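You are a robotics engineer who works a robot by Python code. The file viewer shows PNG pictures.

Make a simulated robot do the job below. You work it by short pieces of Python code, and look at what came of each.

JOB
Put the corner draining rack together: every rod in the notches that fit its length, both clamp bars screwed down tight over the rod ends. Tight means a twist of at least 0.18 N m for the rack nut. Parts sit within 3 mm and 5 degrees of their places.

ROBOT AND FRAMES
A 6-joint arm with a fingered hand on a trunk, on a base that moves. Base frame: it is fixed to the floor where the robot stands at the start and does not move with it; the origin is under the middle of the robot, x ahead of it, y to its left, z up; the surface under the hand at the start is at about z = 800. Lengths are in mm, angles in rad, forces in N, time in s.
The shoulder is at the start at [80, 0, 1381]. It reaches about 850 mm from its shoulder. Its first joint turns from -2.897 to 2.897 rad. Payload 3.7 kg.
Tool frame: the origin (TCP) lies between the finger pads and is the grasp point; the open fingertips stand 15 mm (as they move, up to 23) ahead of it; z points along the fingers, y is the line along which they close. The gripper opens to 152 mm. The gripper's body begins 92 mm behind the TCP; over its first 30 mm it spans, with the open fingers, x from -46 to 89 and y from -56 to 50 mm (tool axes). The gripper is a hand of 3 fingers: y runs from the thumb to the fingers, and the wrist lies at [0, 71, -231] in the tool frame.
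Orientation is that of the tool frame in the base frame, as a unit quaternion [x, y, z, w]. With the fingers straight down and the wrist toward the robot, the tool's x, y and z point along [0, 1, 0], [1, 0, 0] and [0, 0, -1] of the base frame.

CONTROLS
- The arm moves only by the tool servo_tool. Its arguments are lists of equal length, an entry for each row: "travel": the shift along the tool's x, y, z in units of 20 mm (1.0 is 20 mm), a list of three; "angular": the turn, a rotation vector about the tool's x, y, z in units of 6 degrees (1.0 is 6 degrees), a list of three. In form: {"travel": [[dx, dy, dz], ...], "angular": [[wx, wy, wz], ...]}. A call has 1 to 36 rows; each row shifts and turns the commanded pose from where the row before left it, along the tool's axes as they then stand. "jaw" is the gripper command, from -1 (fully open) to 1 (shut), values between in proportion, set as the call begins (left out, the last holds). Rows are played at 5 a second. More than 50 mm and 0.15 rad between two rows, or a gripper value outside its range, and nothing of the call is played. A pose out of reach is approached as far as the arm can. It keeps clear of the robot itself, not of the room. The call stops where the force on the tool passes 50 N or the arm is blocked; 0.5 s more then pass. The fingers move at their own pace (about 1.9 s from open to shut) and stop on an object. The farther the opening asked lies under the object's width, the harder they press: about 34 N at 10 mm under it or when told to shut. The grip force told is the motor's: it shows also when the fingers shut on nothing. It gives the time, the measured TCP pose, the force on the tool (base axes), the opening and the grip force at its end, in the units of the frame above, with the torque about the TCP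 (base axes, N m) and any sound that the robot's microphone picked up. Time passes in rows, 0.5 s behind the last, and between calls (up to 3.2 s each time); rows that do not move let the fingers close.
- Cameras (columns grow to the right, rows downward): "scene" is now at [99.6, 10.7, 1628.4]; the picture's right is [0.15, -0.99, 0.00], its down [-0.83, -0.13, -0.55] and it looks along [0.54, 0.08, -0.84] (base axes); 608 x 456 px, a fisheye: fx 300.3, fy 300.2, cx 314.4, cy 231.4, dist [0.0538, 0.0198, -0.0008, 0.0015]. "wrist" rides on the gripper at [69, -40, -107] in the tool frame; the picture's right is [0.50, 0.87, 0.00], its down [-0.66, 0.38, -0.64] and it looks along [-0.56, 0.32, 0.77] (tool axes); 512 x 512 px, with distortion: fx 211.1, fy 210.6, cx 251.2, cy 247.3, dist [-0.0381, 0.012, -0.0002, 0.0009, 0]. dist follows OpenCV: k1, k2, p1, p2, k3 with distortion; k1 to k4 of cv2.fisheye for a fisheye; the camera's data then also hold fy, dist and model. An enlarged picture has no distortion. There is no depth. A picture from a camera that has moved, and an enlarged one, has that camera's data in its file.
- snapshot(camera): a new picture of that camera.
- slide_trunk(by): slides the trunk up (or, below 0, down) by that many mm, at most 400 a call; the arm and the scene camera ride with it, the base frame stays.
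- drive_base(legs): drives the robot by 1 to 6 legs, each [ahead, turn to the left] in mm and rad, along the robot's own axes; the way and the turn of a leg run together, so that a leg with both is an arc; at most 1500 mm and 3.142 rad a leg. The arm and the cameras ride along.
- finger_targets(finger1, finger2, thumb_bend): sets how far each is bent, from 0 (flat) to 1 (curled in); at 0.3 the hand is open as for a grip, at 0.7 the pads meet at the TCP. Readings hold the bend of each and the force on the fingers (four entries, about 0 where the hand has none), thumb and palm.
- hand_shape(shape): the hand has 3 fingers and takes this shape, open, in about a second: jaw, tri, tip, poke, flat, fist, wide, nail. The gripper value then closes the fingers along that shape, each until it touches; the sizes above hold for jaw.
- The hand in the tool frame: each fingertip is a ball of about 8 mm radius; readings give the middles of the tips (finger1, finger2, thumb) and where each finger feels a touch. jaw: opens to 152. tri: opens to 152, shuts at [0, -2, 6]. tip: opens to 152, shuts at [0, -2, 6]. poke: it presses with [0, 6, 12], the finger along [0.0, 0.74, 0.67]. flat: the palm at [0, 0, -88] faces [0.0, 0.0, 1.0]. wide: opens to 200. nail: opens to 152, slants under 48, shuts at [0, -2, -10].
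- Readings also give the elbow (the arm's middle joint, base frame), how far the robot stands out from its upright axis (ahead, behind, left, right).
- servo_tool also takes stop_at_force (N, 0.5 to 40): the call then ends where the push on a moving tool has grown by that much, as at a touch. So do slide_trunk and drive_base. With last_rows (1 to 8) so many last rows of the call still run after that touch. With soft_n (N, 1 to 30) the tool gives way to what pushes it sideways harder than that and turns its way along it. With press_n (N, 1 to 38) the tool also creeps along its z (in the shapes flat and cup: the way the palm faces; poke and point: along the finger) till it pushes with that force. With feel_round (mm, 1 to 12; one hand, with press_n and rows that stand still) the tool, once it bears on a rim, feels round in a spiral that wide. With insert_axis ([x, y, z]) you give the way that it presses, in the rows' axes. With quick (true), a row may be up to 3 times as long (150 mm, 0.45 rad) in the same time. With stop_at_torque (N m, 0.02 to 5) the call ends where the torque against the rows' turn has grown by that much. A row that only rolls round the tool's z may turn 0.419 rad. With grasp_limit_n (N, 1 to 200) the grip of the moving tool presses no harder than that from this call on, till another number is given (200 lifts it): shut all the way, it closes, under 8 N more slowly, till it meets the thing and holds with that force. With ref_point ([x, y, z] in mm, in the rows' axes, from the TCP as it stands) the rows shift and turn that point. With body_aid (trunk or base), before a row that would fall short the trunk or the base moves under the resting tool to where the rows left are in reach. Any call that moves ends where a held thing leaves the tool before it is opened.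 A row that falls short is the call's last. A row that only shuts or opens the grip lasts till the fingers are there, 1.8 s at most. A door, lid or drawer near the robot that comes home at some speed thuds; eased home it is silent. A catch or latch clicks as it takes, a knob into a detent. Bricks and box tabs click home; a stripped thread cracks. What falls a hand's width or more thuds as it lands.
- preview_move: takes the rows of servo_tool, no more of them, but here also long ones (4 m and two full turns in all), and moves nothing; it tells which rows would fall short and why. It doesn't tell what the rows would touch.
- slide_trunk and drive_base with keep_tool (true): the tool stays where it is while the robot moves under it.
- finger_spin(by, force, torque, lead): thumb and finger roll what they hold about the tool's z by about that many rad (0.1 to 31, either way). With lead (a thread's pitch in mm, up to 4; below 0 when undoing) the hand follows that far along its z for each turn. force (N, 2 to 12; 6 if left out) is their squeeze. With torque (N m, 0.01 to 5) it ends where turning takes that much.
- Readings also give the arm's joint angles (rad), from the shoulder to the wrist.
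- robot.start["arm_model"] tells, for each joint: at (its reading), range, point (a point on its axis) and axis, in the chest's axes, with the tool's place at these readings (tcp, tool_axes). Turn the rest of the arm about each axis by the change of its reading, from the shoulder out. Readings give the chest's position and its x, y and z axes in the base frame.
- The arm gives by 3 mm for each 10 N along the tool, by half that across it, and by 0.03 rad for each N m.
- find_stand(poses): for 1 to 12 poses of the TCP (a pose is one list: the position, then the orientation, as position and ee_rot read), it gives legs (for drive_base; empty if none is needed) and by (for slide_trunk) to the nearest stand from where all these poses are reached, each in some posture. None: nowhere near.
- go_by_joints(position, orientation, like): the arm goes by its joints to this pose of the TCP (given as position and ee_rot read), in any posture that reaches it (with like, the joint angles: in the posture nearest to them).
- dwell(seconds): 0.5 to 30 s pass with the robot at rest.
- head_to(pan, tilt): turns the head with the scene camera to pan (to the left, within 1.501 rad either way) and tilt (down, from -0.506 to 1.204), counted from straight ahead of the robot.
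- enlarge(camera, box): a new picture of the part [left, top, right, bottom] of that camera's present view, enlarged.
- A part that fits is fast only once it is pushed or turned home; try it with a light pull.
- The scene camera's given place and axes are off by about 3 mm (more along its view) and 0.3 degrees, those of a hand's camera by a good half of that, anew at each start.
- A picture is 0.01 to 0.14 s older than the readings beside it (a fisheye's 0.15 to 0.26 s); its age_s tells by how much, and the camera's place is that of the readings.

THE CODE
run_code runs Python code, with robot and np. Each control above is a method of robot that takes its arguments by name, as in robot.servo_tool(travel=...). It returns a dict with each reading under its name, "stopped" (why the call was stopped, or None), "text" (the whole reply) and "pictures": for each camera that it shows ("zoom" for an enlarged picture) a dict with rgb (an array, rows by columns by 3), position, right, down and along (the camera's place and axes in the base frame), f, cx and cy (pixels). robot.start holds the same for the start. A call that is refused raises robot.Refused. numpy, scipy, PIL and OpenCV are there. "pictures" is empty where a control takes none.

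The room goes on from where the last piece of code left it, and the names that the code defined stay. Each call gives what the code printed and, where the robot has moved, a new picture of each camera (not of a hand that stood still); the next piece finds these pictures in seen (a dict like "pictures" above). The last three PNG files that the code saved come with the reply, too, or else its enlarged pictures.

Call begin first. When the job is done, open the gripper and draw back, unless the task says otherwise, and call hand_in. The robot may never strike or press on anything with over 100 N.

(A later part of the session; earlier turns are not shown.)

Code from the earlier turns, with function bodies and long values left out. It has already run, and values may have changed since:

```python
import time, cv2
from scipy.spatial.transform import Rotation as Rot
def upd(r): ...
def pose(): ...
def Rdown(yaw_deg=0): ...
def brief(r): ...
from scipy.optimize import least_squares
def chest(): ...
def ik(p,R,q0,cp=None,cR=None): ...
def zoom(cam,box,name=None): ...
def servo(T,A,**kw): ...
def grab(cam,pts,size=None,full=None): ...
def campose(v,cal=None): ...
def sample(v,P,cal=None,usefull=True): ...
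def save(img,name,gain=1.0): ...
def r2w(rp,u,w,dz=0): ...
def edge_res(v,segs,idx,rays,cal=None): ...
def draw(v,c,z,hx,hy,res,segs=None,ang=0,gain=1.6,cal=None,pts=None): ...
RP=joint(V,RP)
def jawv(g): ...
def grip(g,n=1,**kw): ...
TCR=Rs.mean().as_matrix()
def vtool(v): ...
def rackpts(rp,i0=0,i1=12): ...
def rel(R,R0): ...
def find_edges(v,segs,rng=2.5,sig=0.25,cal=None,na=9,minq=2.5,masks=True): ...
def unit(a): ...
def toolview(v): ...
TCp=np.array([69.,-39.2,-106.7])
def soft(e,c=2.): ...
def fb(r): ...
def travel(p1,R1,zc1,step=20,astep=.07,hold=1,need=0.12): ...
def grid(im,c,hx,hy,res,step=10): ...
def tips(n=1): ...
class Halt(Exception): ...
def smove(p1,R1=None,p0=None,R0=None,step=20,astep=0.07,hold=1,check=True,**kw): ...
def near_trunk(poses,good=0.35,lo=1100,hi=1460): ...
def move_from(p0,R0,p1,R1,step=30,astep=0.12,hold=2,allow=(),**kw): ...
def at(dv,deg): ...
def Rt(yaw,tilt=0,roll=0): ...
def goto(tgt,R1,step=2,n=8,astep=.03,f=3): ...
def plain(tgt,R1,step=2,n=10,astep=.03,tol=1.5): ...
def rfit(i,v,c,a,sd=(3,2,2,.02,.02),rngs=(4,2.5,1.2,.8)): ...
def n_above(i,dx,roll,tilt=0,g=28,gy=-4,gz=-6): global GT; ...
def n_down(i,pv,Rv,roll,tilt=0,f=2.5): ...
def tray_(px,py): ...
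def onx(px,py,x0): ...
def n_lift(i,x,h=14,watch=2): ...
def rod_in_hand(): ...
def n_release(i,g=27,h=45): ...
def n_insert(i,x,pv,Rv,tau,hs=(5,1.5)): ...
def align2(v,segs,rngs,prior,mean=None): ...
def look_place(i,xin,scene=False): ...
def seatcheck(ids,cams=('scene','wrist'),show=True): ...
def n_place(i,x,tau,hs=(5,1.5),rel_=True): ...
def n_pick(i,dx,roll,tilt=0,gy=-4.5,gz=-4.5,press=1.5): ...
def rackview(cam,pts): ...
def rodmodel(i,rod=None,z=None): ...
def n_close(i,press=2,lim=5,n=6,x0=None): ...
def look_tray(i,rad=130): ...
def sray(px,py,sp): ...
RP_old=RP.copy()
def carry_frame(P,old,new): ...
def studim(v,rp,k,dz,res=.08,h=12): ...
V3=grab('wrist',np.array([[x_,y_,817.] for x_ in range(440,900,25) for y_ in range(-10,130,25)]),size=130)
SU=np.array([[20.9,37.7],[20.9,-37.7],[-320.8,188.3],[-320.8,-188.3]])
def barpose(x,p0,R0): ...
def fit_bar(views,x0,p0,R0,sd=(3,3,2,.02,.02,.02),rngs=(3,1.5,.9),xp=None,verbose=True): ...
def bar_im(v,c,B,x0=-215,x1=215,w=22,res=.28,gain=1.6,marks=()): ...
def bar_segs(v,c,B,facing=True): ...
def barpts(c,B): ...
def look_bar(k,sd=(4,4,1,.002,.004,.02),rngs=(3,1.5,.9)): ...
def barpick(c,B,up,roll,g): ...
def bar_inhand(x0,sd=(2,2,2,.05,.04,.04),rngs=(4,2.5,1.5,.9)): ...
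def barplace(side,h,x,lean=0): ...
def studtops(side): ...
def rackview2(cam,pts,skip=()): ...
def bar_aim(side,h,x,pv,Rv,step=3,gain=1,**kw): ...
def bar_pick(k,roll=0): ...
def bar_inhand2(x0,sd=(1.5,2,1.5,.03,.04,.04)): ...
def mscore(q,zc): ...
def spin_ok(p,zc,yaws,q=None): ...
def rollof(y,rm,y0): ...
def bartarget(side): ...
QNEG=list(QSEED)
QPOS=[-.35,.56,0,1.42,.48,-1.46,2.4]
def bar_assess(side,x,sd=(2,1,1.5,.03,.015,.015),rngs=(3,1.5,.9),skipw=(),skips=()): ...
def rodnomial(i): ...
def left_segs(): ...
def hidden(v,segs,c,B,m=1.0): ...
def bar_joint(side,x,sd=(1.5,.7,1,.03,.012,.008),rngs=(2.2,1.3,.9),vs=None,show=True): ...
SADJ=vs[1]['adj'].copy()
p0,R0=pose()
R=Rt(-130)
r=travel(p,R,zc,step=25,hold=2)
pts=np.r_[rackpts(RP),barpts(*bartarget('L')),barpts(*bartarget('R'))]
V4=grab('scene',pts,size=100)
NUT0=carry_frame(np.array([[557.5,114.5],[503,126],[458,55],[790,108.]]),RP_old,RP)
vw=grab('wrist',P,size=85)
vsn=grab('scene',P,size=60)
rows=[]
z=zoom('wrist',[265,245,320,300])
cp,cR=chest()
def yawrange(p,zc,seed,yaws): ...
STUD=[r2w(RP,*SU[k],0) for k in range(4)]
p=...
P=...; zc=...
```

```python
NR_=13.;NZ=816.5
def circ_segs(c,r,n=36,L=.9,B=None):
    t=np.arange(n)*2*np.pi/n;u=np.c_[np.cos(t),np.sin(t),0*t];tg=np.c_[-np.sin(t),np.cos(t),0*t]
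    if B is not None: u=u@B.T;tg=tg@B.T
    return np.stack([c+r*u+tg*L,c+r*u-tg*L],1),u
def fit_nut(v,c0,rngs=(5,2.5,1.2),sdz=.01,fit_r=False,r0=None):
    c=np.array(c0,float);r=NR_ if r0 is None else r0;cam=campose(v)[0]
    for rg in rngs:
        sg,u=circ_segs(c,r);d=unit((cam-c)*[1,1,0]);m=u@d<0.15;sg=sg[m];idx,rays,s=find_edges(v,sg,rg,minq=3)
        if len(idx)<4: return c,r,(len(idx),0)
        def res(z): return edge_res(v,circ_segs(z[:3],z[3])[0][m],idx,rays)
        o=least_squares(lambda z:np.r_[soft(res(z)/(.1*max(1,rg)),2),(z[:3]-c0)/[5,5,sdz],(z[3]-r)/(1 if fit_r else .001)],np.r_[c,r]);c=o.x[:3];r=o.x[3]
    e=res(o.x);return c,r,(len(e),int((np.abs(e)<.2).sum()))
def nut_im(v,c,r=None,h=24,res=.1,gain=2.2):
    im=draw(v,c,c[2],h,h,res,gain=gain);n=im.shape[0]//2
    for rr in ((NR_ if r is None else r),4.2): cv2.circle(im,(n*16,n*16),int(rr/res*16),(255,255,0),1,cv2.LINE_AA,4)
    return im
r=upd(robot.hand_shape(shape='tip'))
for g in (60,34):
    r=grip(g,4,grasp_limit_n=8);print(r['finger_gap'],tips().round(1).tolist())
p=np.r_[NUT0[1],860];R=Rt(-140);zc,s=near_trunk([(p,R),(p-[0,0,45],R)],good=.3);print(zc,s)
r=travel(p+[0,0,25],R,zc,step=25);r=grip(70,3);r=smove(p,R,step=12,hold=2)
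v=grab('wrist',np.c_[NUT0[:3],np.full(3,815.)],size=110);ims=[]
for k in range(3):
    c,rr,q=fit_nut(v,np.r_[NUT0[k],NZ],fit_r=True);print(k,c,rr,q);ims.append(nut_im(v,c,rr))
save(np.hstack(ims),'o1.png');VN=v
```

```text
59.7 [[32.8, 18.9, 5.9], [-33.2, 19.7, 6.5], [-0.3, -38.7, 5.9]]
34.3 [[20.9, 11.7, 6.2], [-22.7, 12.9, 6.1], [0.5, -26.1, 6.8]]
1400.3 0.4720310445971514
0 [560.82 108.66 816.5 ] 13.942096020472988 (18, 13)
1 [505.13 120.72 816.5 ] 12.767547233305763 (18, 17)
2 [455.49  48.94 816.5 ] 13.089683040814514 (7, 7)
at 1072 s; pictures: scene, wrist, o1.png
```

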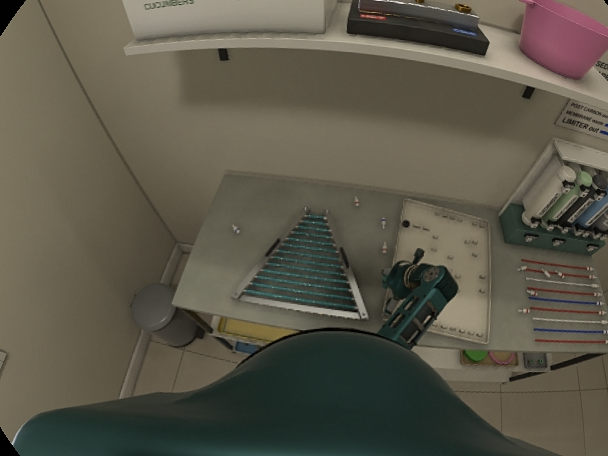

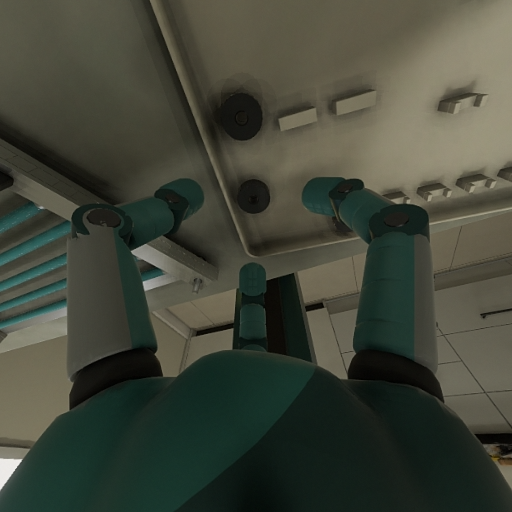

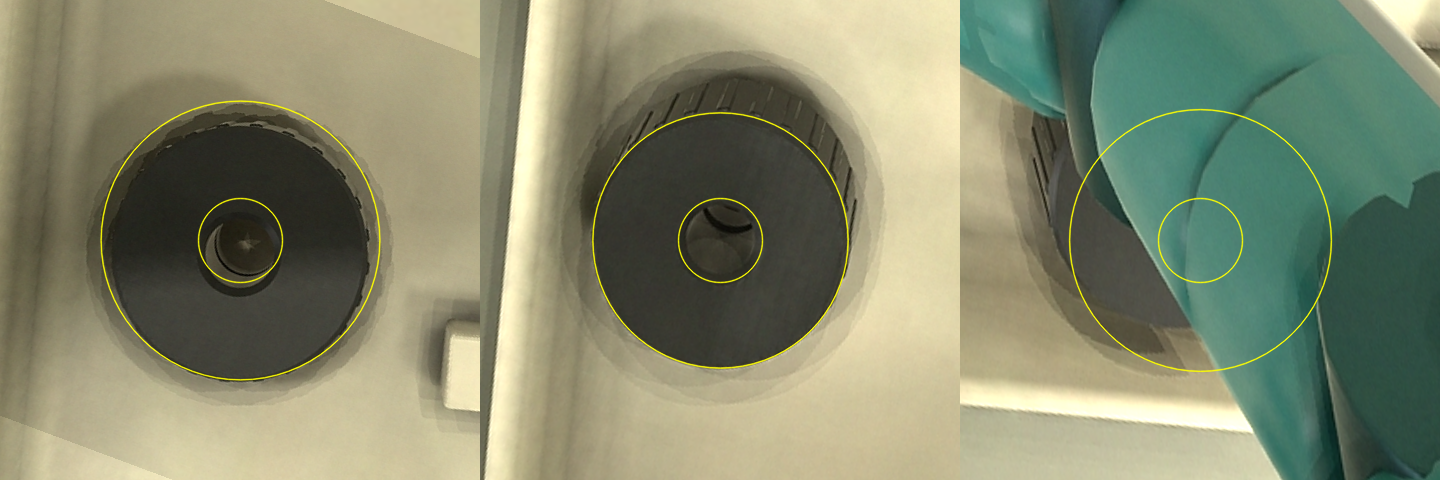

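```python
def nut_drag(c,goal,R,press=2.5,via=None):
    r=servo([[0,0,0]]*5,[[0,0,0]]*5,jaw=jawv(4),grasp_limit_n=5);t=tips();print(t.round(1).tolist())
    g=np.r_[t[:,:2].mean(0),0]
    smove(np.r_[c[:2],842]-R@g,R,step=8,hold=1)
    p0,R0=pose();r=move_from(p0,R0,np.r_[c[:2],822]-R@g,R,step=2,stop_at_force=1.5);print('touch',r['position'],fb(r))
    assert r['stopped']
    p0,R0=pose();T=[];last=np.array(c[:2],float)
    for w in ([] if via is None else via)+[goal]:
        d=np.r_[np.array(w)-last,0];n=int(np.ceil(np.linalg.norm(d)/4));T+=[(R0.T@d/n/20).tolist()]*n;last=np.array(w,float)
    T=[[0,0,0]]*3+T
    while T:
        r=servo(T[:36],[[0,0,0]]*len(T[:36]),press_n=press);T=T[36:];print(r['stopped'],r['position'],fb(r))
        if r['stopped']: break
    p0,R0=pose();r=move_from(p0,R0,p0+[0,0,30],R0,step=6,hold=1);return r
c1=fit_nut(VN,np.r_[NUT0[1],NZ],r0=12.8)[0];print(c1)
r=nut_drag(c1,[497,84],Rt(-140))
r=grip(70,4)
v=grab('wrist',[[497,84,815.]],size=90);c,rr,q=fit_nut(v,np.r_[497,84,NZ],r0=12.8);print(c,q);save(nut_im(v,c,rr,h=40,res=.12),'o1.png')
```

```text
[505.18 120.73 816.5 ]
[[8.7, 5.4, 6.5], [-8.9, 5.8, 5.2], [0.2, -9.9, 6.0]]
STOP stopped in row 6: the force on the tool changed by as much as was aske [505.0, 121.6, 834.2]
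touch [505.0, 121.6, 834.2] gap=3.7 ff=0.0 F=[-0.3, 0.6, 0.2] fingers=[0.0, 0.5, 0.1, 0.0, 0.0, 0.0] tips=[[8.7, 5.4, 6.5], [-7.6, 5.0, 5.2], [0.2, -9.9, 6.0]] touch=[None, [-7.7, 1.5, 16.6], None]
None [496.6, 84.1, 834.4] gap=3.9 ff=0.1 F=[0.2, 0.0, 2.8] fingers=[0.4, 2.6, 0.1, 0.0, 0.1, 0.0] tips=[[8.7, 5.4, 6.5], [-10.0, 5.0, 6.4], [0.2, -9.9, 6.0]] touch=[[9.2, 0.6, 15.0], [-7.9, 2.8, 16.0], None]
[494.99  84.8  816.5 ] (19, 19)
at 1085 s; pictures: scene, wrist, o1.png
```

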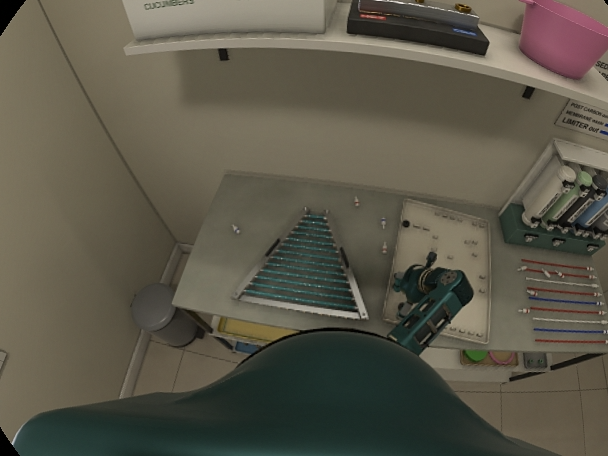

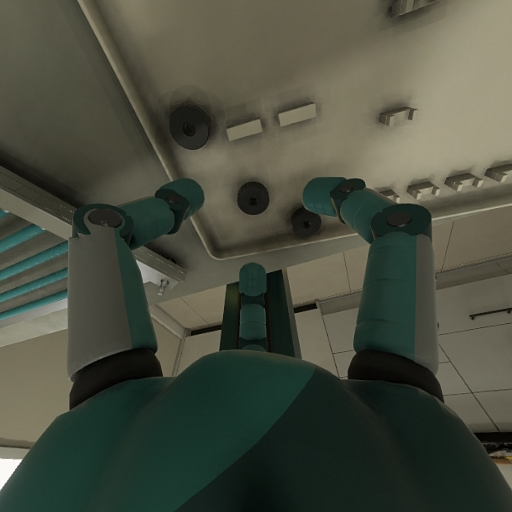

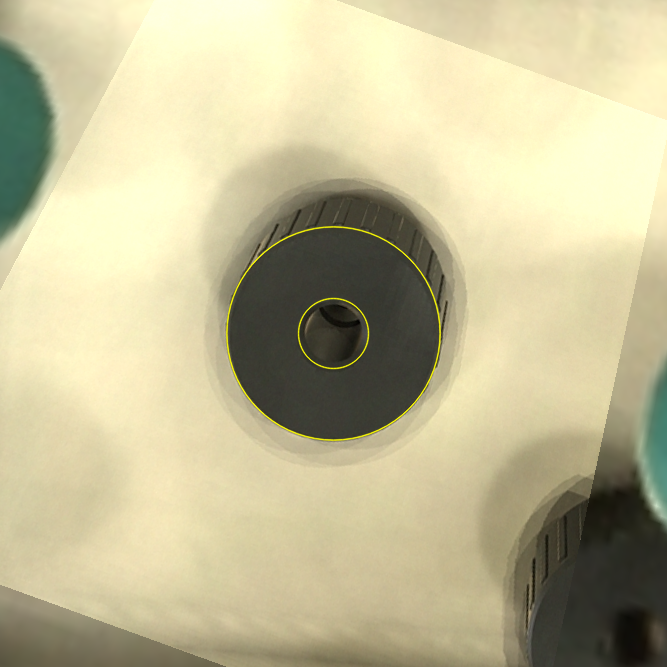

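```python
def nut_pick(c,R,g=36):
    r=grip(g,4,grasp_limit_n=8)
    smove(np.r_[c[:2],846],R,step=8,hold=2)
    v=grab('wrist',[c],size=90);c,rr,q=fit_nut(v,np.r_[c[:2],NZ],r0=12.8,rngs=(4,2,1.2));pv,Rv=vtool(v);print('nut',c,q,'in tool',Rv.T@(c-pv))
    assert q[1]>=4
    r=move_from(pv,Rv,np.r_[c[:2],830],R,step=4,hold=0);r=move_from(np.r_[c[:2],830],R,np.r_[c[:2],818],R,step=2,stop_at_force=1.5);print('down',r['position'],fb(r))
    r=servo([[0,0,0]]*6,[[0,0,0]]*6,jaw=1,grasp_limit_n=8);print('shut',r['position'],fb(r))
    save(zoom('wrist',[170,130,340,300])['rgb'],'o2.png',3)
    if not 20<r['finger_gap']<31: raise Halt('odd gap')
    p0,R0=pose();r=move_from(p0,R0,p0+[0,0,25],R0,step=4,hold=2);print('up',r['position'],fb(r))
    save(zoom('wrist',[200,160,310,270])['rgb'],'o3.png',3);return r
r=nut_pick(c,Rt(-140))
```

```text
nut [495.84  86.83 816.5 ] (19, 18) in tool [ 1.24 -0.98 28.96]
STOP stopped in row 7: the force on the tool changed by as much as was aske [495.3, 84.5, 819.8]
down [495.3, 84.5, 819.8] gap=36.4 ff=0.0 F=[-0.5, 0.1, 1.0] fingers=[0.4, 0.1, 0.0, 0.0, 0.3, 0.0] tips=[[22.3, 13.1, 5.8], [-22.5, 13.3, 6.6], [-0.1, -25.4, 6.1]] touch=[[21.6, 10.6, 16.7], None, None]
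shut [495.3, 84.6, 819.6] gap=22.3 ff=8.1 F=[-0.06, -0.1, 0.82] fingers=[6.3, 6.6, 0.0, 0.0, 6.6, 0.0] tips=[[16.5, 9.8, 5.9], [-16.8, 10.3, 4.4], [0.1, -17.5, 6.4]] touch=[[12.2, 6.5, 6.0], [-10.7, 7.0, 5.5], [-1.0, -12.0, 7.1]]
up [496.8, 84.2, 844.9] gap=22.3 ff=8.0 F=[-0.04, -0.01, 0.16] fingers=[6.3, 6.6, 0.1, 0.0, 6.3, 0.1] tips=[[16.5, 9.8, 5.9], [-16.4, 9.3, 5.1], [0.1, -17.5, 6.4]] touch=[[11.9, 6.6, 5.4], [-10.8, 6.6, 6.6], [-1.3, -11.5, 6.9]]
at 1094 s; pictures: scene, wrist, o2.png, o3.png
```

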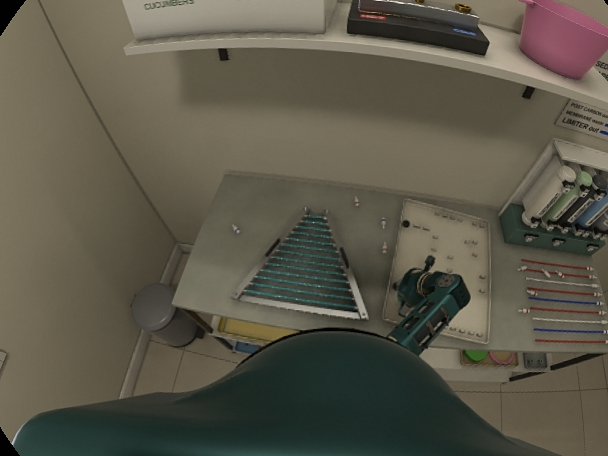

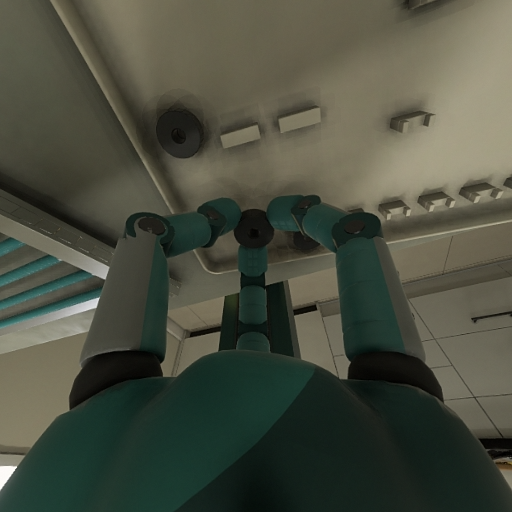

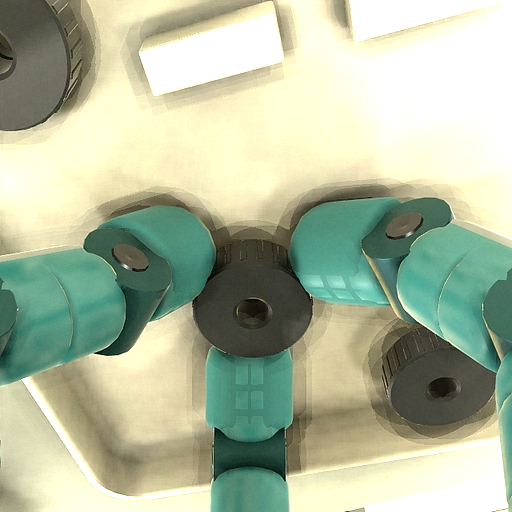

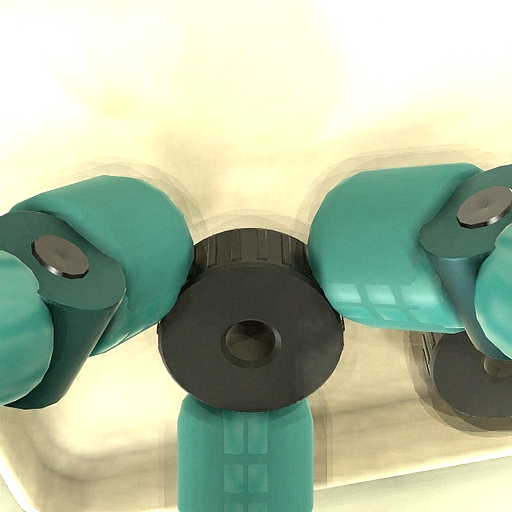

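```python
def levelview(v):
    v=toolview(v);f=dict(v['full']);Q=Rdown(90);f['position']=Q@TCp;f['right'],f['down'],f['along']=(Q@TCR).T;v['full']=f;return v,Q
def nut_inhand(z0=3.9,show='o2.png',sdz=.3):
    p,R=pose();v,Q=levelview(grab('wrist',[p+R@[0,0,6]],size=85));x=np.array([0,0,z0,0,0]);cam=campose(v)[0]
    def model(x):
        B=Rot.from_rotvec([x[3],x[4],0]).as_matrix();c=Q@x[:3];s1,u=circ_segs(c,12.8,B=B);s2,_=circ_segs(c,4.15,12,.5,B);m=u@unit(cam*[1,1,0])<.1
        return np.r_[s1[np.arange(36)[m0]],s2]
    _,u=circ_segs(np.zeros(3),1);m0=u@unit(cam*[1,1,0])<.1
    for rg in (3,1.5,.7):
        sg=model(x);idx,rays,s=find_edges(v,sg,rg,minq=2,masks=False)
        o=least_squares(lambda x:np.r_[soft(edge_res(v,model(x),idx,rays)/(.1*max(1,rg)),2),(x-[0,0,z0,0,0])/[3,3,sdz,.03,.03]],x,x_scale=[1,1,1,.02,.02]);x=o.x
    e=edge_res(v,model(x),idx,rays);print('nut in hand',x[:3],np.degrees(x[3:]),len(e),(np.abs(e)<.15).sum())
    if show: save(nut_im(v,Q@x[:3],12.8,h=20,res=.06,gain=3),show)
    return x
xn=nut_inhand()
p0,R0=pose();smove(np.r_[p0[:2],905],step=12)
YAW=-95
p=np.r_[STUD[2][:2],893];R=Rt(YAW);zc,s=near_trunk([(p,R),(p-[0,0,45],R),(p-[0,0,45],Rt(YAW-20)),(p-[0,0,45],Rt(YAW+25))],good=.3);print(zc,s)
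r=travel(p+[0,0,10],R,zc,step=22);r=smove(p,R,step=6,hold=3);print(brief(r),r["joints allow a turn about the tool's z of"])
def stud_view(k,name='o1.png',h=12,res=.04):
    c=r2w(RP,*SU[k],19);v=grab('wrist',[c,c-[0,0,15]],size=60);im=draw(v,c,c[2],h,h,res,gain=2.2);n=im.shape[0]//2
    for j in range(-10,11,2):
        q=int(n-j/res);cv2.line(im,(q,0),(q,12),(255,255,0),1);cv2.line(im,(0,q),(12,q),(255,255,0),1)
    cv2.circle(im,(n*16,n*16),int(2.8/res*16),(255,0,0),1,cv2.LINE_AA,4);save(im,name);return v,c
v,cs=stud_view(2)
```

```text
nut in hand [-1.3   1.99  3.8 ] [-0.09  1.9 ] 27 23
1401.6 0.47249695205129544
t=1103.7 pos=[427.6, 576.9, 892.6] q=[0.999, -0.045, 0.0, 0.0] F=[-0.8, -0.4, 0.0] T=[-0.02, 0.01, 0.01] gap=21.9 ff=8.2 stop=None [0.524, -1.222]
at 1104 s; pictures: scene, wrist, o2.png, o1.png
```

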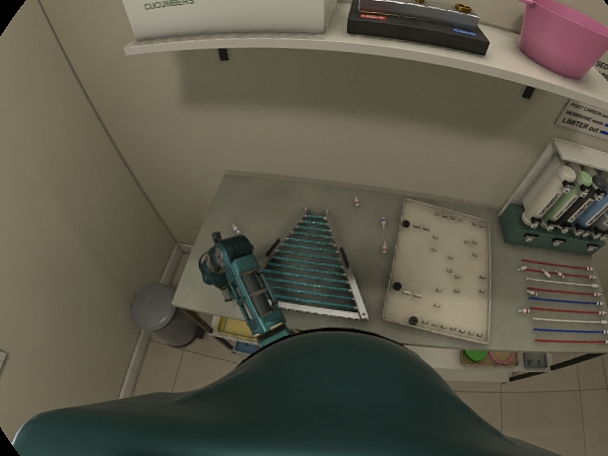

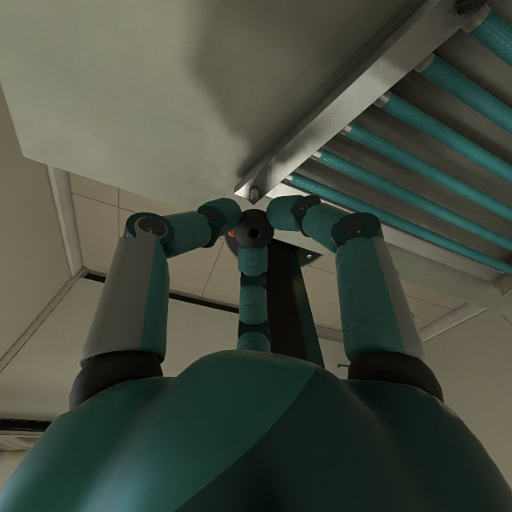

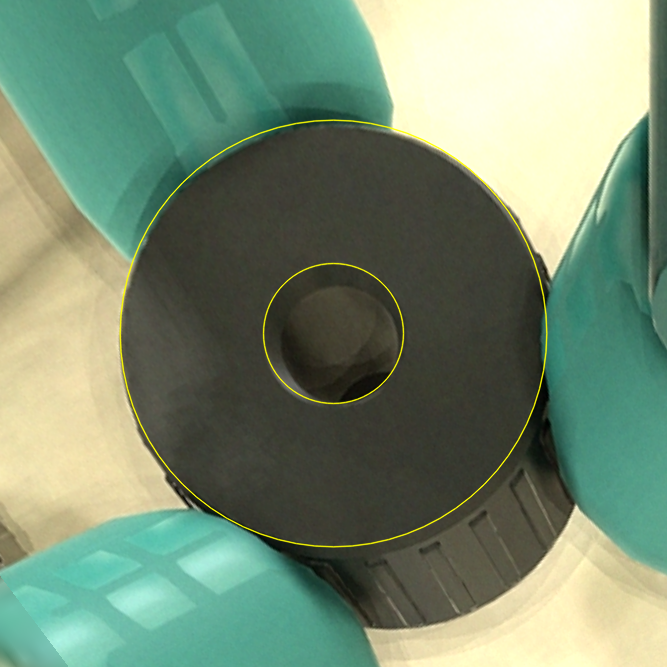

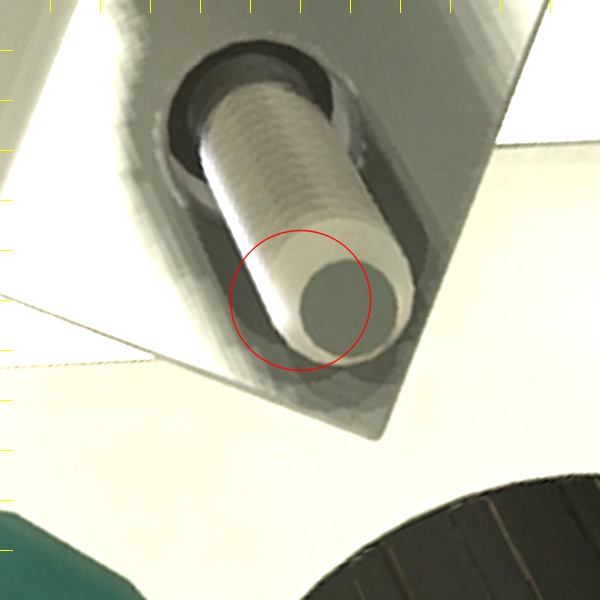

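```python
def stud_fit(v,c0):
    c=np.array(c0,float)
    for rg in (1.2,.6):
        sg,u=circ_segs(c,1.95,12,.3);idx,rays,s=find_edges(v,sg,rg,minq=2,masks=False)
        o=least_squares(lambda z:np.r_[soft(edge_res(v,circ_segs(np.r_[z,c0[2]],1.95,12,.3)[0],idx,rays)/.1,2),(z-c0[:2])/2],c[:2]);c[:2]=o.x
    return c,len(idx),np.abs(o.fun).mean().round(2)
st=cs+[-.3,-2.0,0];print(stud_fit(v,st),st)
pv,Rv=vtool(v);gN=np.array([-.8,1.7,0]);R=Rt(YAW);print(rel(Rv,R))
tg=np.r_[st[:2],866]-R@gN
r=move_from(pv,Rv,tg,R,step=4,hold=3);print(tg,r['position'])
v,cs=stud_view(2,h=16,res=.05)
r=move_from(tg,R,tg-[0,0,10],R,step=1,hold=3,stop_at_force=1.5);print(r['position'],r['force'],r['ft_torque'],fb(r))
r=upd(robot.dwell(seconds=1));print(r['position'],r['mean force'] if 'mean force' in r else r['force'])
xn=nut_inhand(z0=3.0)
```

```text
(array([426.24, 575.7 , 843.41]), 10, np.float64(0.75)) [426.36 575.64 843.41]
[-0.06 -0.15 -0.2 ]
[427.3  577.27 866.  ] [427.5, 575.9, 867.2]
[428.2, 575.9, 857.3] [0.1, 0.6, 0.8] [-0.04, 0.02, 0.03] gap=22.7 ff=8.0 F=[0.1, -0.07, -0.14] fingers=[7.0, 6.8, 0.1, 0.0, 7.1, 0.0] tips=[[16.1, 7.8, 6.5], [-17.6, 9.7, 5.9], [0.1, -16.2, 5.1]] touch=[[11.9, 5.7, 5.8], [-11.4, 6.5, 5.5], [-1.4, -11.4, 4.8]]
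[428.1, 575.9, 857.2] [-0.2, 0.0, -0.06]
nut in hand [-0.7  1.6  3. ] [-0.18  1.95] 25 23
at 1110 s; pictures: scene, wrist, o1.png, o2.png
```

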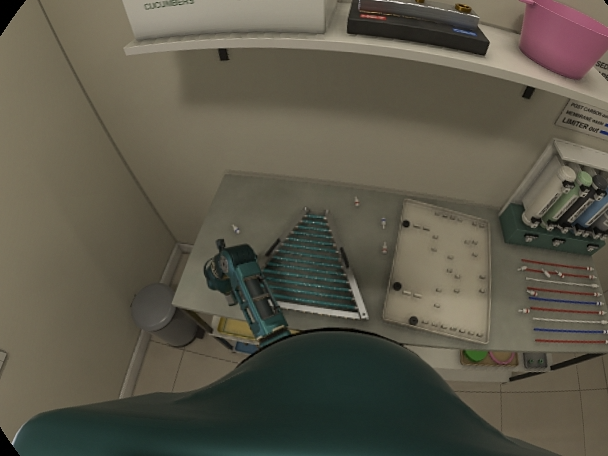

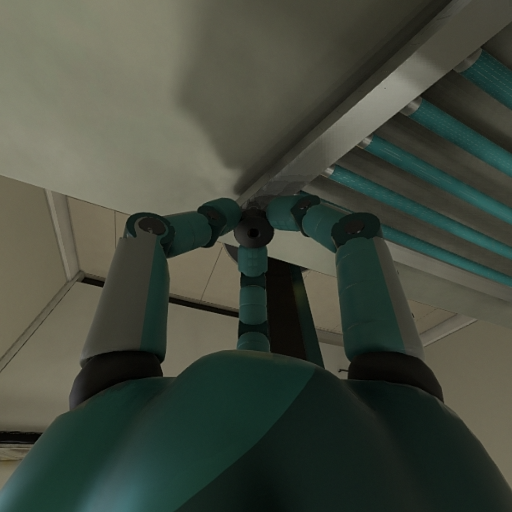

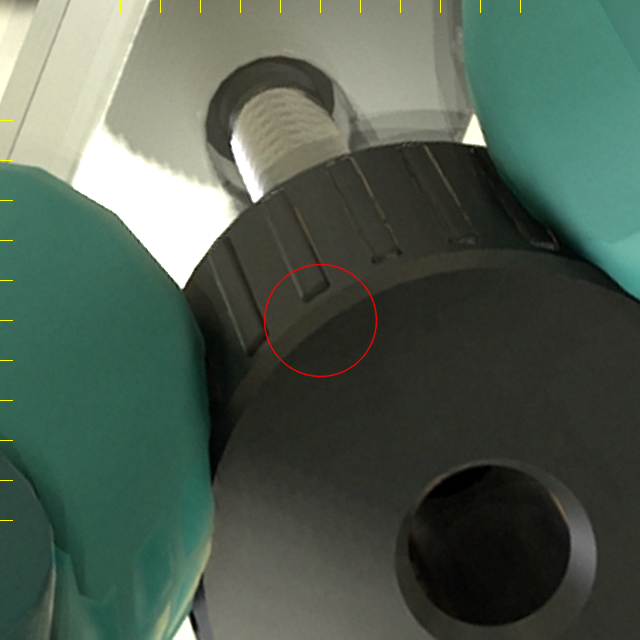

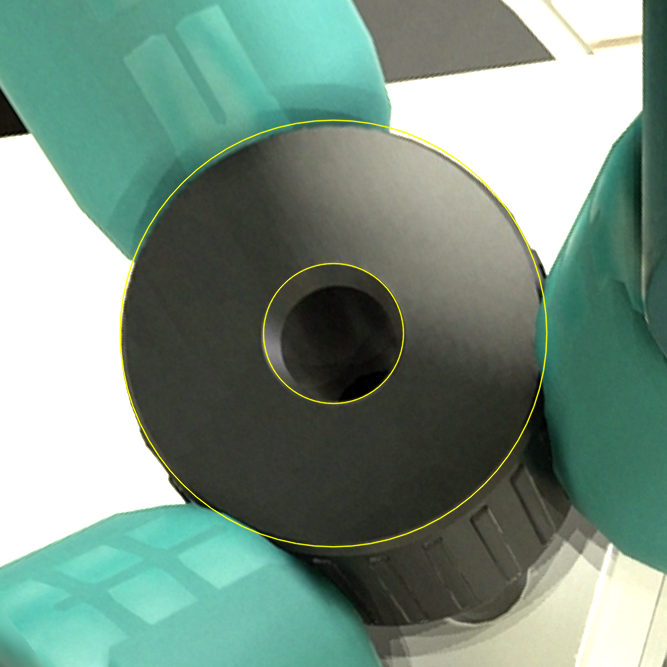

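```python
p0,R0=pose();r=move_from(p0,R0,p0-[0,0,7],R0,step=.8,hold=3,stop_at_force=1.5);print(r['position'],r['force'],r['ft_torque'],fb(r))
r=upd(robot.dwell(seconds=1));print(r['position'],r['mean force'] if 'mean force' in r else r['force'])
xn=nut_inhand(z0=3.0);save(zoom('wrist',[200,160,310,270])['rgb'],'o3.png',3)
print(r['text'])
```

```text
STOP stopped in row 9: the force on the tool changed by as much as was aske [427.7, 575.7, 851.0]
[427.7, 575.7, 851.0] [0.2, 0.5, 0.1] [-0.01, 0.01, 0.01] gap=22.2 ff=7.7 F=[0.2, 0.5, 0.1] fingers=[6.9, 6.1, 0.0, 0.0, 6.6, 0.0] tips=[[16.1, 7.8, 6.5], [-16.5, 10.1, 6.1], [0.2, -17.8, 6.1]] touch=[[12.5, 5.6, 5.3], [-11.0, 7.2, 6.0], [-1.1, -12.7, 6.7]]
[427.6, 575.7, 851.0] [0.36, -0.1, -0.61]
nut in hand [-0.65  1.77  3.09] [-1.18  2.37] 26 25
clock: 1113.5
position: [427.6, 575.7, 851.0]
ee_rot: [0.999, -0.045, 0.0, 0.0]
force: [-0.1, -0.3, -0.8]
mean force: [0.36, -0.1, -0.61]
ft_torque: [-0.02, -0.02, -0.01]
finger_gap: 22.2
finger_force: 8.0
shape: tip
bend: [0.65, 0.65, 0.65]
finger forces: [6.9, 6.5, 0.1, 0.0, 6.6, 0.0]
fingertips: [[16.6, 9.3, 6.3], [-16.5, 8.7, 6.9], [0.2, -17.8, 6.1]]
touch: [[12.1, 6.0, 5.8], [-11.0, 6.6, 6.0], [-0.9, -11.9, 6.3]]
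joint angles: [-0.649, 0.195, 0.0, 1.541, 0.497, -1.237, 2.318]
elbow: [218.3, 333.9, 1074.1]
trunk travel left (down, up): [-762.0, 78.0]
robot x, y, heading: [61.5, 265.4, 0.053]
stands out: [481.0, 268.0, 355.0, 304.0]
chest position: [63.8, 265.8, 1401.6]
chest axes: [[0.9986, 0.0523, -0.0002], [-0.0523, 0.9986, -0.0001], [0.0002, 0.0001, 1.0]]
head pan, tilt: [0.15, 0.99]
stops so far: 1
at 1114 s; pictures: scene, wrist, o2.png, o3.png
```

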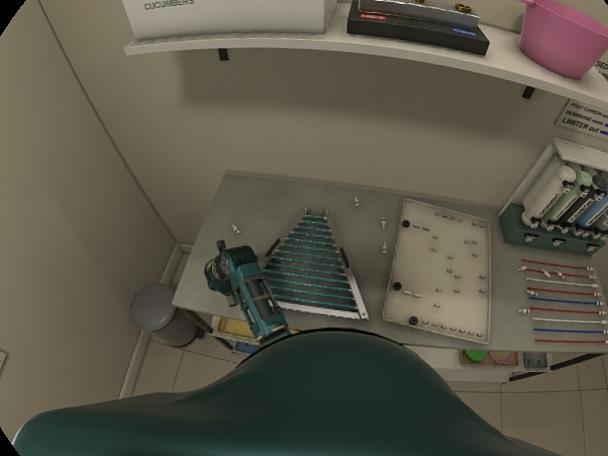

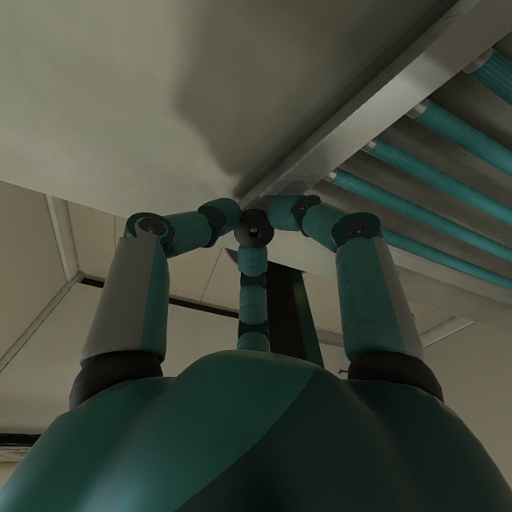

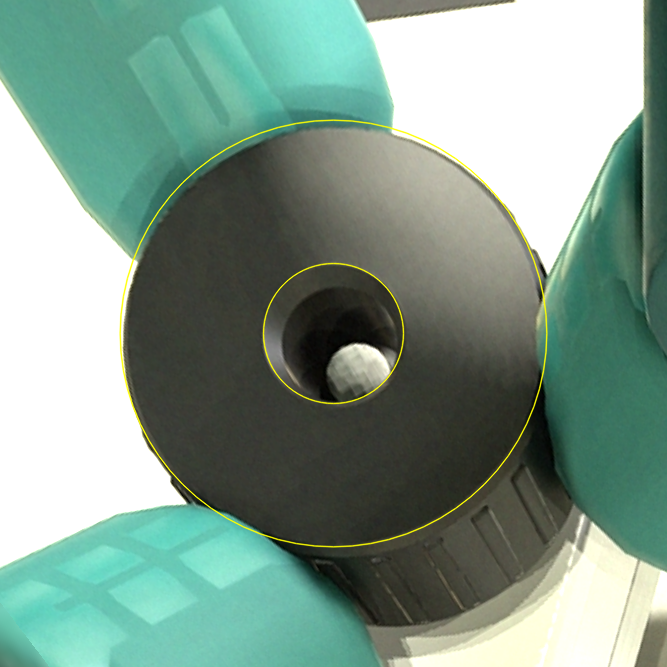

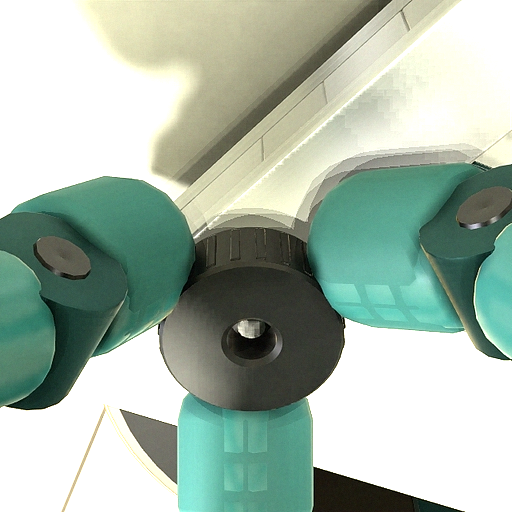

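```python
r=servo([[0,0,0]]*6,[[0,0,0]]*6,press_n=2.5);print(r['position'],r.get('mean force'),r['stopped'])
ims=[zoom('wrist',[200,160,310,270])['rgb']]
r=upd(robot.finger_spin(by=6.28,force=7,torque=0.1,lead=1.0));print(r['text'])
ims.append(zoom('wrist',[200,160,310,270])['rgb']);save(np.hstack(ims),'o3.png',3)
```

```text
[428.4, 576.1, 849.4] [0.09, -0.49, 2.11] None
clock: 1165.3
position: [428.5, 575.2, 847.3]
ee_rot: [0.999, -0.047, -0.006, 0.003]
force: [0.1, -0.1, 1.5]
mean force: [0.51, -0.01, 0.82]
ft_torque: [-0.01, 0.0, -0.04]
finger_gap: 31.6
finger_force: 0.0
shape: tip
bend: [0.61, 0.61, 0.62]
finger forces: [1.2, 0.1, 0.1, 0.0, 0.1, 0.0]
fingertips: [[22.2, 13.2, 5.9], [-20.2, 11.7, 6.6], [0.5, -25.2, 7.1]]
touch: [[24.4, 8.9, 16.7], -, -]
joint angles: [-0.646, 0.206, 0.0, 1.518, 0.501, -1.239, 2.318]
elbow: [222.0, 337.2, 1072.4]
trunk travel left (down, up): [-762.0, 78.0]
robot x, y, heading: [61.5, 265.4, 0.053]
stands out: [483.0, 268.0, 359.0, 304.0]
chest position: [63.5, 265.6, 1401.6]
chest axes: [[0.9986, 0.0522, 0.0001], [-0.0522, 0.9986, 0.0001], [-0.0001, -0.0001, 1.0]]
head pan, tilt: [0.15, 0.99]
stops so far: 1
fingers rolled: 6.283
strokes: 6
at 1165 s; pictures: scene, wrist, o3.png
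```

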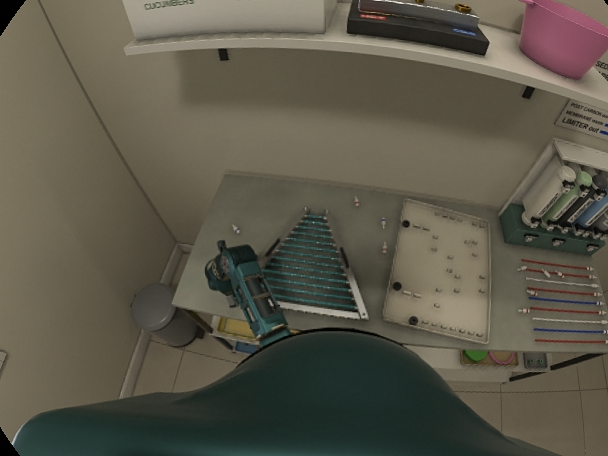

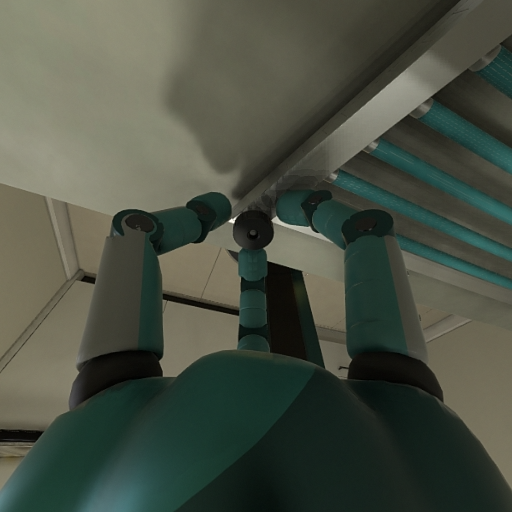

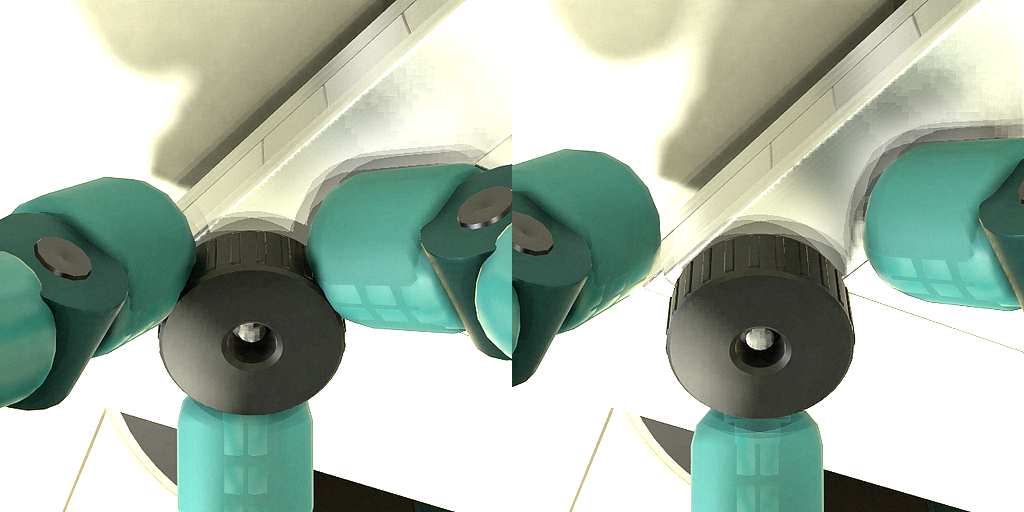

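```python
import time
def nut_depth(show='o2.png',d0=3.):
    """how far the stud's tip lies under the nut's top"""
    p,R=pose();v,Q=levelview(grab('wrist',[p+R@[0,0,4]],size=60));cam=campose(v)[0]
    z0=p[2]-(RP[3]+19+d0);c=Q@[-.5,1,z0];_,u=circ_segs(np.zeros(3),1);m0=u@unit(cam*[1,1,0])<.1
    mod=lambda c:np.r_[circ_segs(c,12.65)[0][m0],circ_segs(c,4.15,12,.5)[0]]
    for rg in (4,2,1,.6):
        idx,rays,s=find_edges(v,mod(c),rg,minq=2,masks=False)
        o=least_squares(lambda z:np.r_[soft(edge_res(v,mod(np.r_[z,c[2]]),idx,rays)/(.1*max(1,rg)),2),(z-c[:2])/5],c[:2]);c=np.r_[o.x,c[2]]
    ds=np.arange(-4,6,.05);t=np.arange(24)*np.pi/12;U=np.c_[np.cos(t),np.sin(t),0*t];sc_=[]
    for d in ds:
        g=lambda r:np.log(sample(v,c-[0,0,d]+r*U).mean(-1)+8);sc_.append(np.abs(np.mean(g(1.7)-g(2.2))))
    d=ds[int(np.argmax(sc_))];im=nut_im(v,c,12.65,h=15,res=.05,gain=3);n=im.shape[0]//2;off=(cam-c)[:2]*d/(cam[2]-c[2]+d)
    cv2.circle(im,(int((n-off[1]/.05)*16),int((n-off[0]/.05)*16)),int(1.95/.05*16),(255,0,0),1,cv2.LINE_AA,4)
    if show: save(im,show)
    g=Q.T@c;print('nut top centre in tool',g,'stud tip under top by',round(d,2),'score',round(max(sc_),2));return d,g
d,g=nut_depth('o1.png')
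p0,R0=pose();r=move_from(p0,R0,p0+[0,0,1.3],R0,step=1,hold=2);print(r['position'],fb(r))
t0=time.time();r=upd(robot.finger_spin(by=12.56,force=7,torque=0.1,lead=0.05));print(time.time()-t0,r['clock'],r['position'],r['text'].split('stops so far')[1],r['finger forces'],r['mean force'])
d,g=nut_depth('o2.png',d0=1.5)
```

```text
nut top centre in tool [-0.49  1.16  0.89] stud tip under top by 2.9 score 1.24
[428.4, 576.0, 848.7] gap=32.3 ff=0.1 F=[0.15, -0.03, 0.33] fingers=[0.0, 0.0, 0.0, 0.0, 0.1, 0.1] tips=[[21.3, 12.4, 6.0], [-20.2, 11.7, 6.6], [0.5, -25.2, 7.1]] touch=None
142.59202980995178 1229.5 [429.9, 575.6, 847.8] : 1
fingers rolled: 8.552
strokes: 8 [0.0, 0.1, 0.0, 0.0, 0.0, 0.1] [-0.16, 0.11, 0.0]
nut top centre in tool [-0.95  1.    2.89] stud tip under top by 1.1 score 1.26
at 1230 s; pictures: scene, wrist, o1.png, o2.png
```

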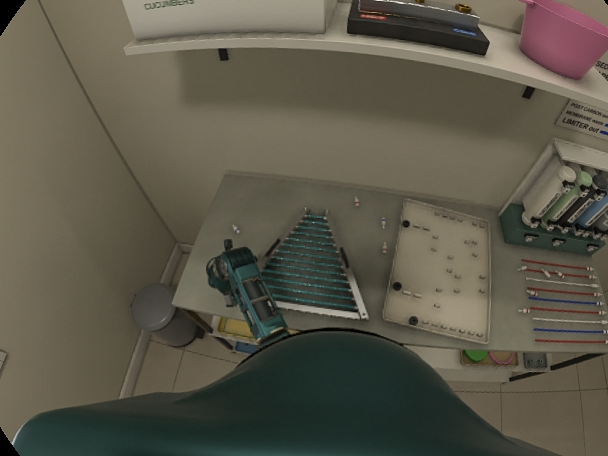

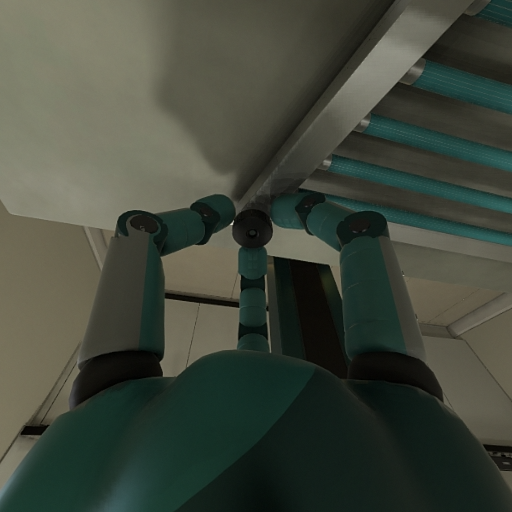

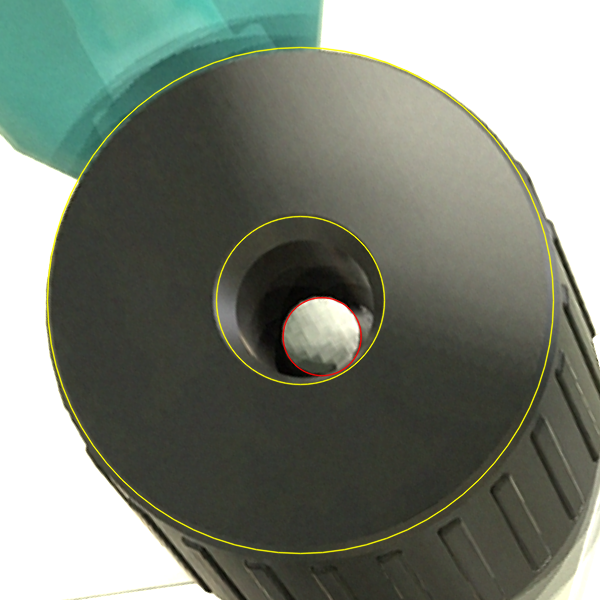

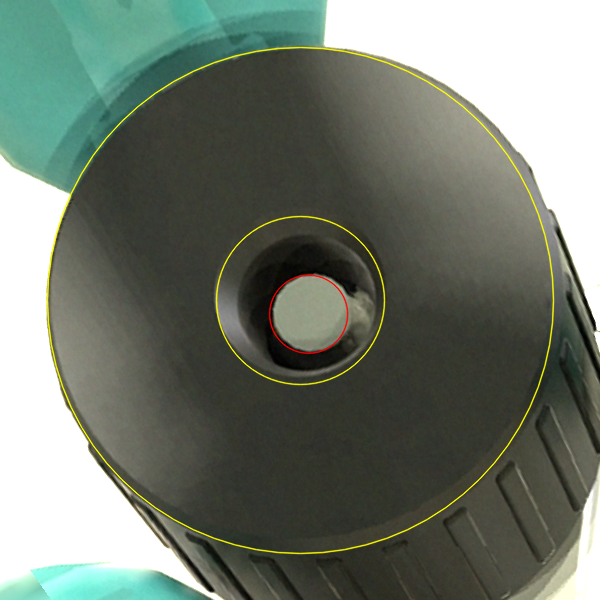

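```python
print(r['text']);print(r['stopped']);print([k for k in r if k not in('pictures','text')])
w=grab('scene',[r2w(RP,*SU[k],10) for k in (0,1,3)],size=50);w['adj']=SADJ.copy()
save(np.hstack([draw(w,r2w(RP,*SU[k]),RP[3]+10,25,25,.1) for k in (0,1,3)]),'o1.png')
```

```text
clock: 1229.5
position: [429.9, 575.6, 847.8]
ee_rot: [0.991, -0.132, -0.015, 0.001]
force: [0.2, 0.5, -0.6]
mean force: [-0.16, 0.11, 0.0]
ft_torque: [0.01, 0.0, 0.0]
finger_gap: 28.3
finger_force: 0.0
shape: tip
bend: [0.63, 0.63, 0.63]
finger forces: [0.0, 0.1, 0.0, 0.0, 0.0, 0.1]
fingertips: [[19.0, 10.8, 7.0], [-18.9, 11.2, 6.6], [-0.4, -21.9, 5.6]]
joint angles: [-0.658, 0.19, 0.0, 1.539, 0.421, -1.176, 2.505]
elbow: [219.0, 335.7, 1071.1]
trunk travel left (down, up): [-762.0, 78.0]
robot x, y, heading: [61.5, 265.4, 0.053]
stands out: [492.0, 268.0, 356.0, 304.0]
chest position: [63.6, 265.8, 1401.6]
chest axes: [[0.9986, 0.0523, 0.0], [-0.0523, 0.9986, 0.0], [0.0, 0.0, 1.0]]
head pan, tilt: [0.15, 0.99]
stops so far: 1
fingers rolled: 8.552
strokes: 8
None
['stopped', 'clock', 'position', 'ee_rot', 'force', 'mean force', 'ft_torque', 'finger_gap', 'finger_force', 'shape', 'bend', 'finger forces', 'fingertips', 'joint angles', 'elbow', 'trunk travel left (down, up)', 'robot x, y, heading', 'stands out', 'chest position', 'chest axes', 'head pan, tilt', 'stops so far', 'fingers rolled', 'strokes']
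at 1230 s; pictures: o1.png
```

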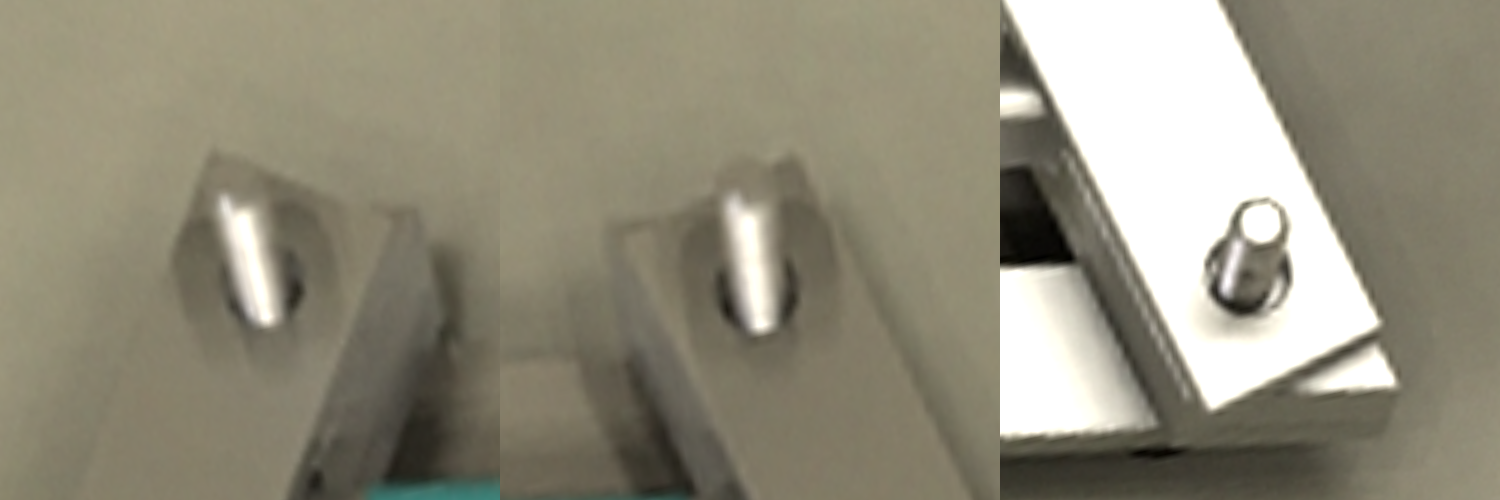

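```python
def yawnow():
    R=pose()[1];return np.degrees(np.arctan2(R[1,1],R[0,1]))
def wrap(a): return (a+180)%360-180
def turn(deg,ref,stepdeg=7,hold=0,**kw):
    n=max(1,int(np.ceil(abs(deg)/stepdeg)));A=[[0,0,deg/n/6]]*n+[[0,0,0]]*hold
    return servo([[0,0,0]]*len(A),A,ref_point=[float(ref[0]),float(ref[1]),0],**kw)
def center_on(g,yaw,z,ref=(0,1.0)):
    """g: nut centre in the tool frame as seen; go to the upright pose at this yaw and height, with the fingers' middle on the nut"""
    p0,R0=pose();c=p0+R0@np.array([g[0]+.8,g[1]-.6,g[2]]);R=Rt(yaw)
    return move_from(p0,R0,np.r_[c[:2],z]-R@np.array([ref[0],ref[1],0]),R,step=5,astep=.14,hold=1)
def stroke(y0,y1,lim=8,tq=.08,stepdeg=6,ref=(0,1.0),back=True,g_open=31):
    r=servo([[0,0,0]]*4,[[0,0,0]]*4,jaw=1,grasp_limit_n=lim);t=tips();ya=yawnow();T0=r['ft_torque'][2];F0=r.get('mean force',r['force'])
    gap=r['finger_gap'];ff=r['finger forces']
    r=turn(wrap(ya-y1),ref,stepdeg,stop_at_torque=tq);st=r['stopped'];yb=yawnow();T1=r['ft_torque'][2];F1=r['force']
    print(f"  t={r['clock']} gap {gap} f {ff[0]},{ff[1]},{ff[4]} F0 {np.round(F0,1)} turned {wrap(ya-yb):.0f} deg, Tz {T0}->{T1} F {F1} z {r['position'][2]}",'STOP '+st[:75] if st else '',[r[k] for k in r if 'out of reach' in k],r.get('sound',''))
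    if st or not back: return r,wrap(ya-yb),True if st else False
    r=grip(g_open,3);r=turn(-wrap(y0-yawnow()),ref,12,hold=1);return r,wrap(ya-yb),False
r=grip(32,2);r=center_on(g,-45,848.8);print(r['position'],yawnow(),fb(r))
d,g=nut_depth('o1.png',d0=1.1)
for k in range(4):
    r,a_,st=stroke(-45,-118)
    if st: break
if not st: d,g=nut_depth('o2.png',d0=.2)
```

```text
[428.8, 575.2, 849.4] -44.971855653379336 gap=32.5 ff=0.1 F=[0.2, -1.3, -0.3] fingers=[0.0, 0.1, 0.0, 0.0, 0.1, 0.0] tips=[[21.2, 11.9, 6.4], [-21.0, 12.6, 5.7], [0.3, -23.7, 5.7]] touch=None
nut top centre in tool [-1.45  1.19  4.89] stud tip under top by 1.7 score 1.57
  t=1236.7 gap 21.1 f 6.5,6.0,7.3 F0 [-0.4  0.4  0.2] turned 73 deg, Tz 0.04->0.0 F [-2.8, -0.6, -0.3] z 849.7  [] 
  t=1244.0 gap 22.1 f 7.0,7.0,6.4 F0 [ 0.  -0.1  0.4] turned 73 deg, Tz -0.05->0.03 F [-3.4, -1.5, -0.4] z 847.6  [] 
  t=1251.8 gap 22.7 f 7.6,7.4,5.6 F0 [ 0.4 -0.4  0. ] turned 73 deg, Tz 0.04->0.01 F [-3.1, -1.6, 0.8] z 848.7  [] 
  t=1259.4 gap 21.1 f 5.3,4.6,5.2 F0 [ 0.  -0.3  0.2] turned 73 deg, Tz -0.03->0.07 F [-1.1, -0.4, 0.0] z 848.1  [] 
nut top centre in tool [-2.11  1.75  5.09] stud tip under top by 0.95 score 1.33
at 1263 s; pictures: scene, wrist, o1.png, o2.png
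```

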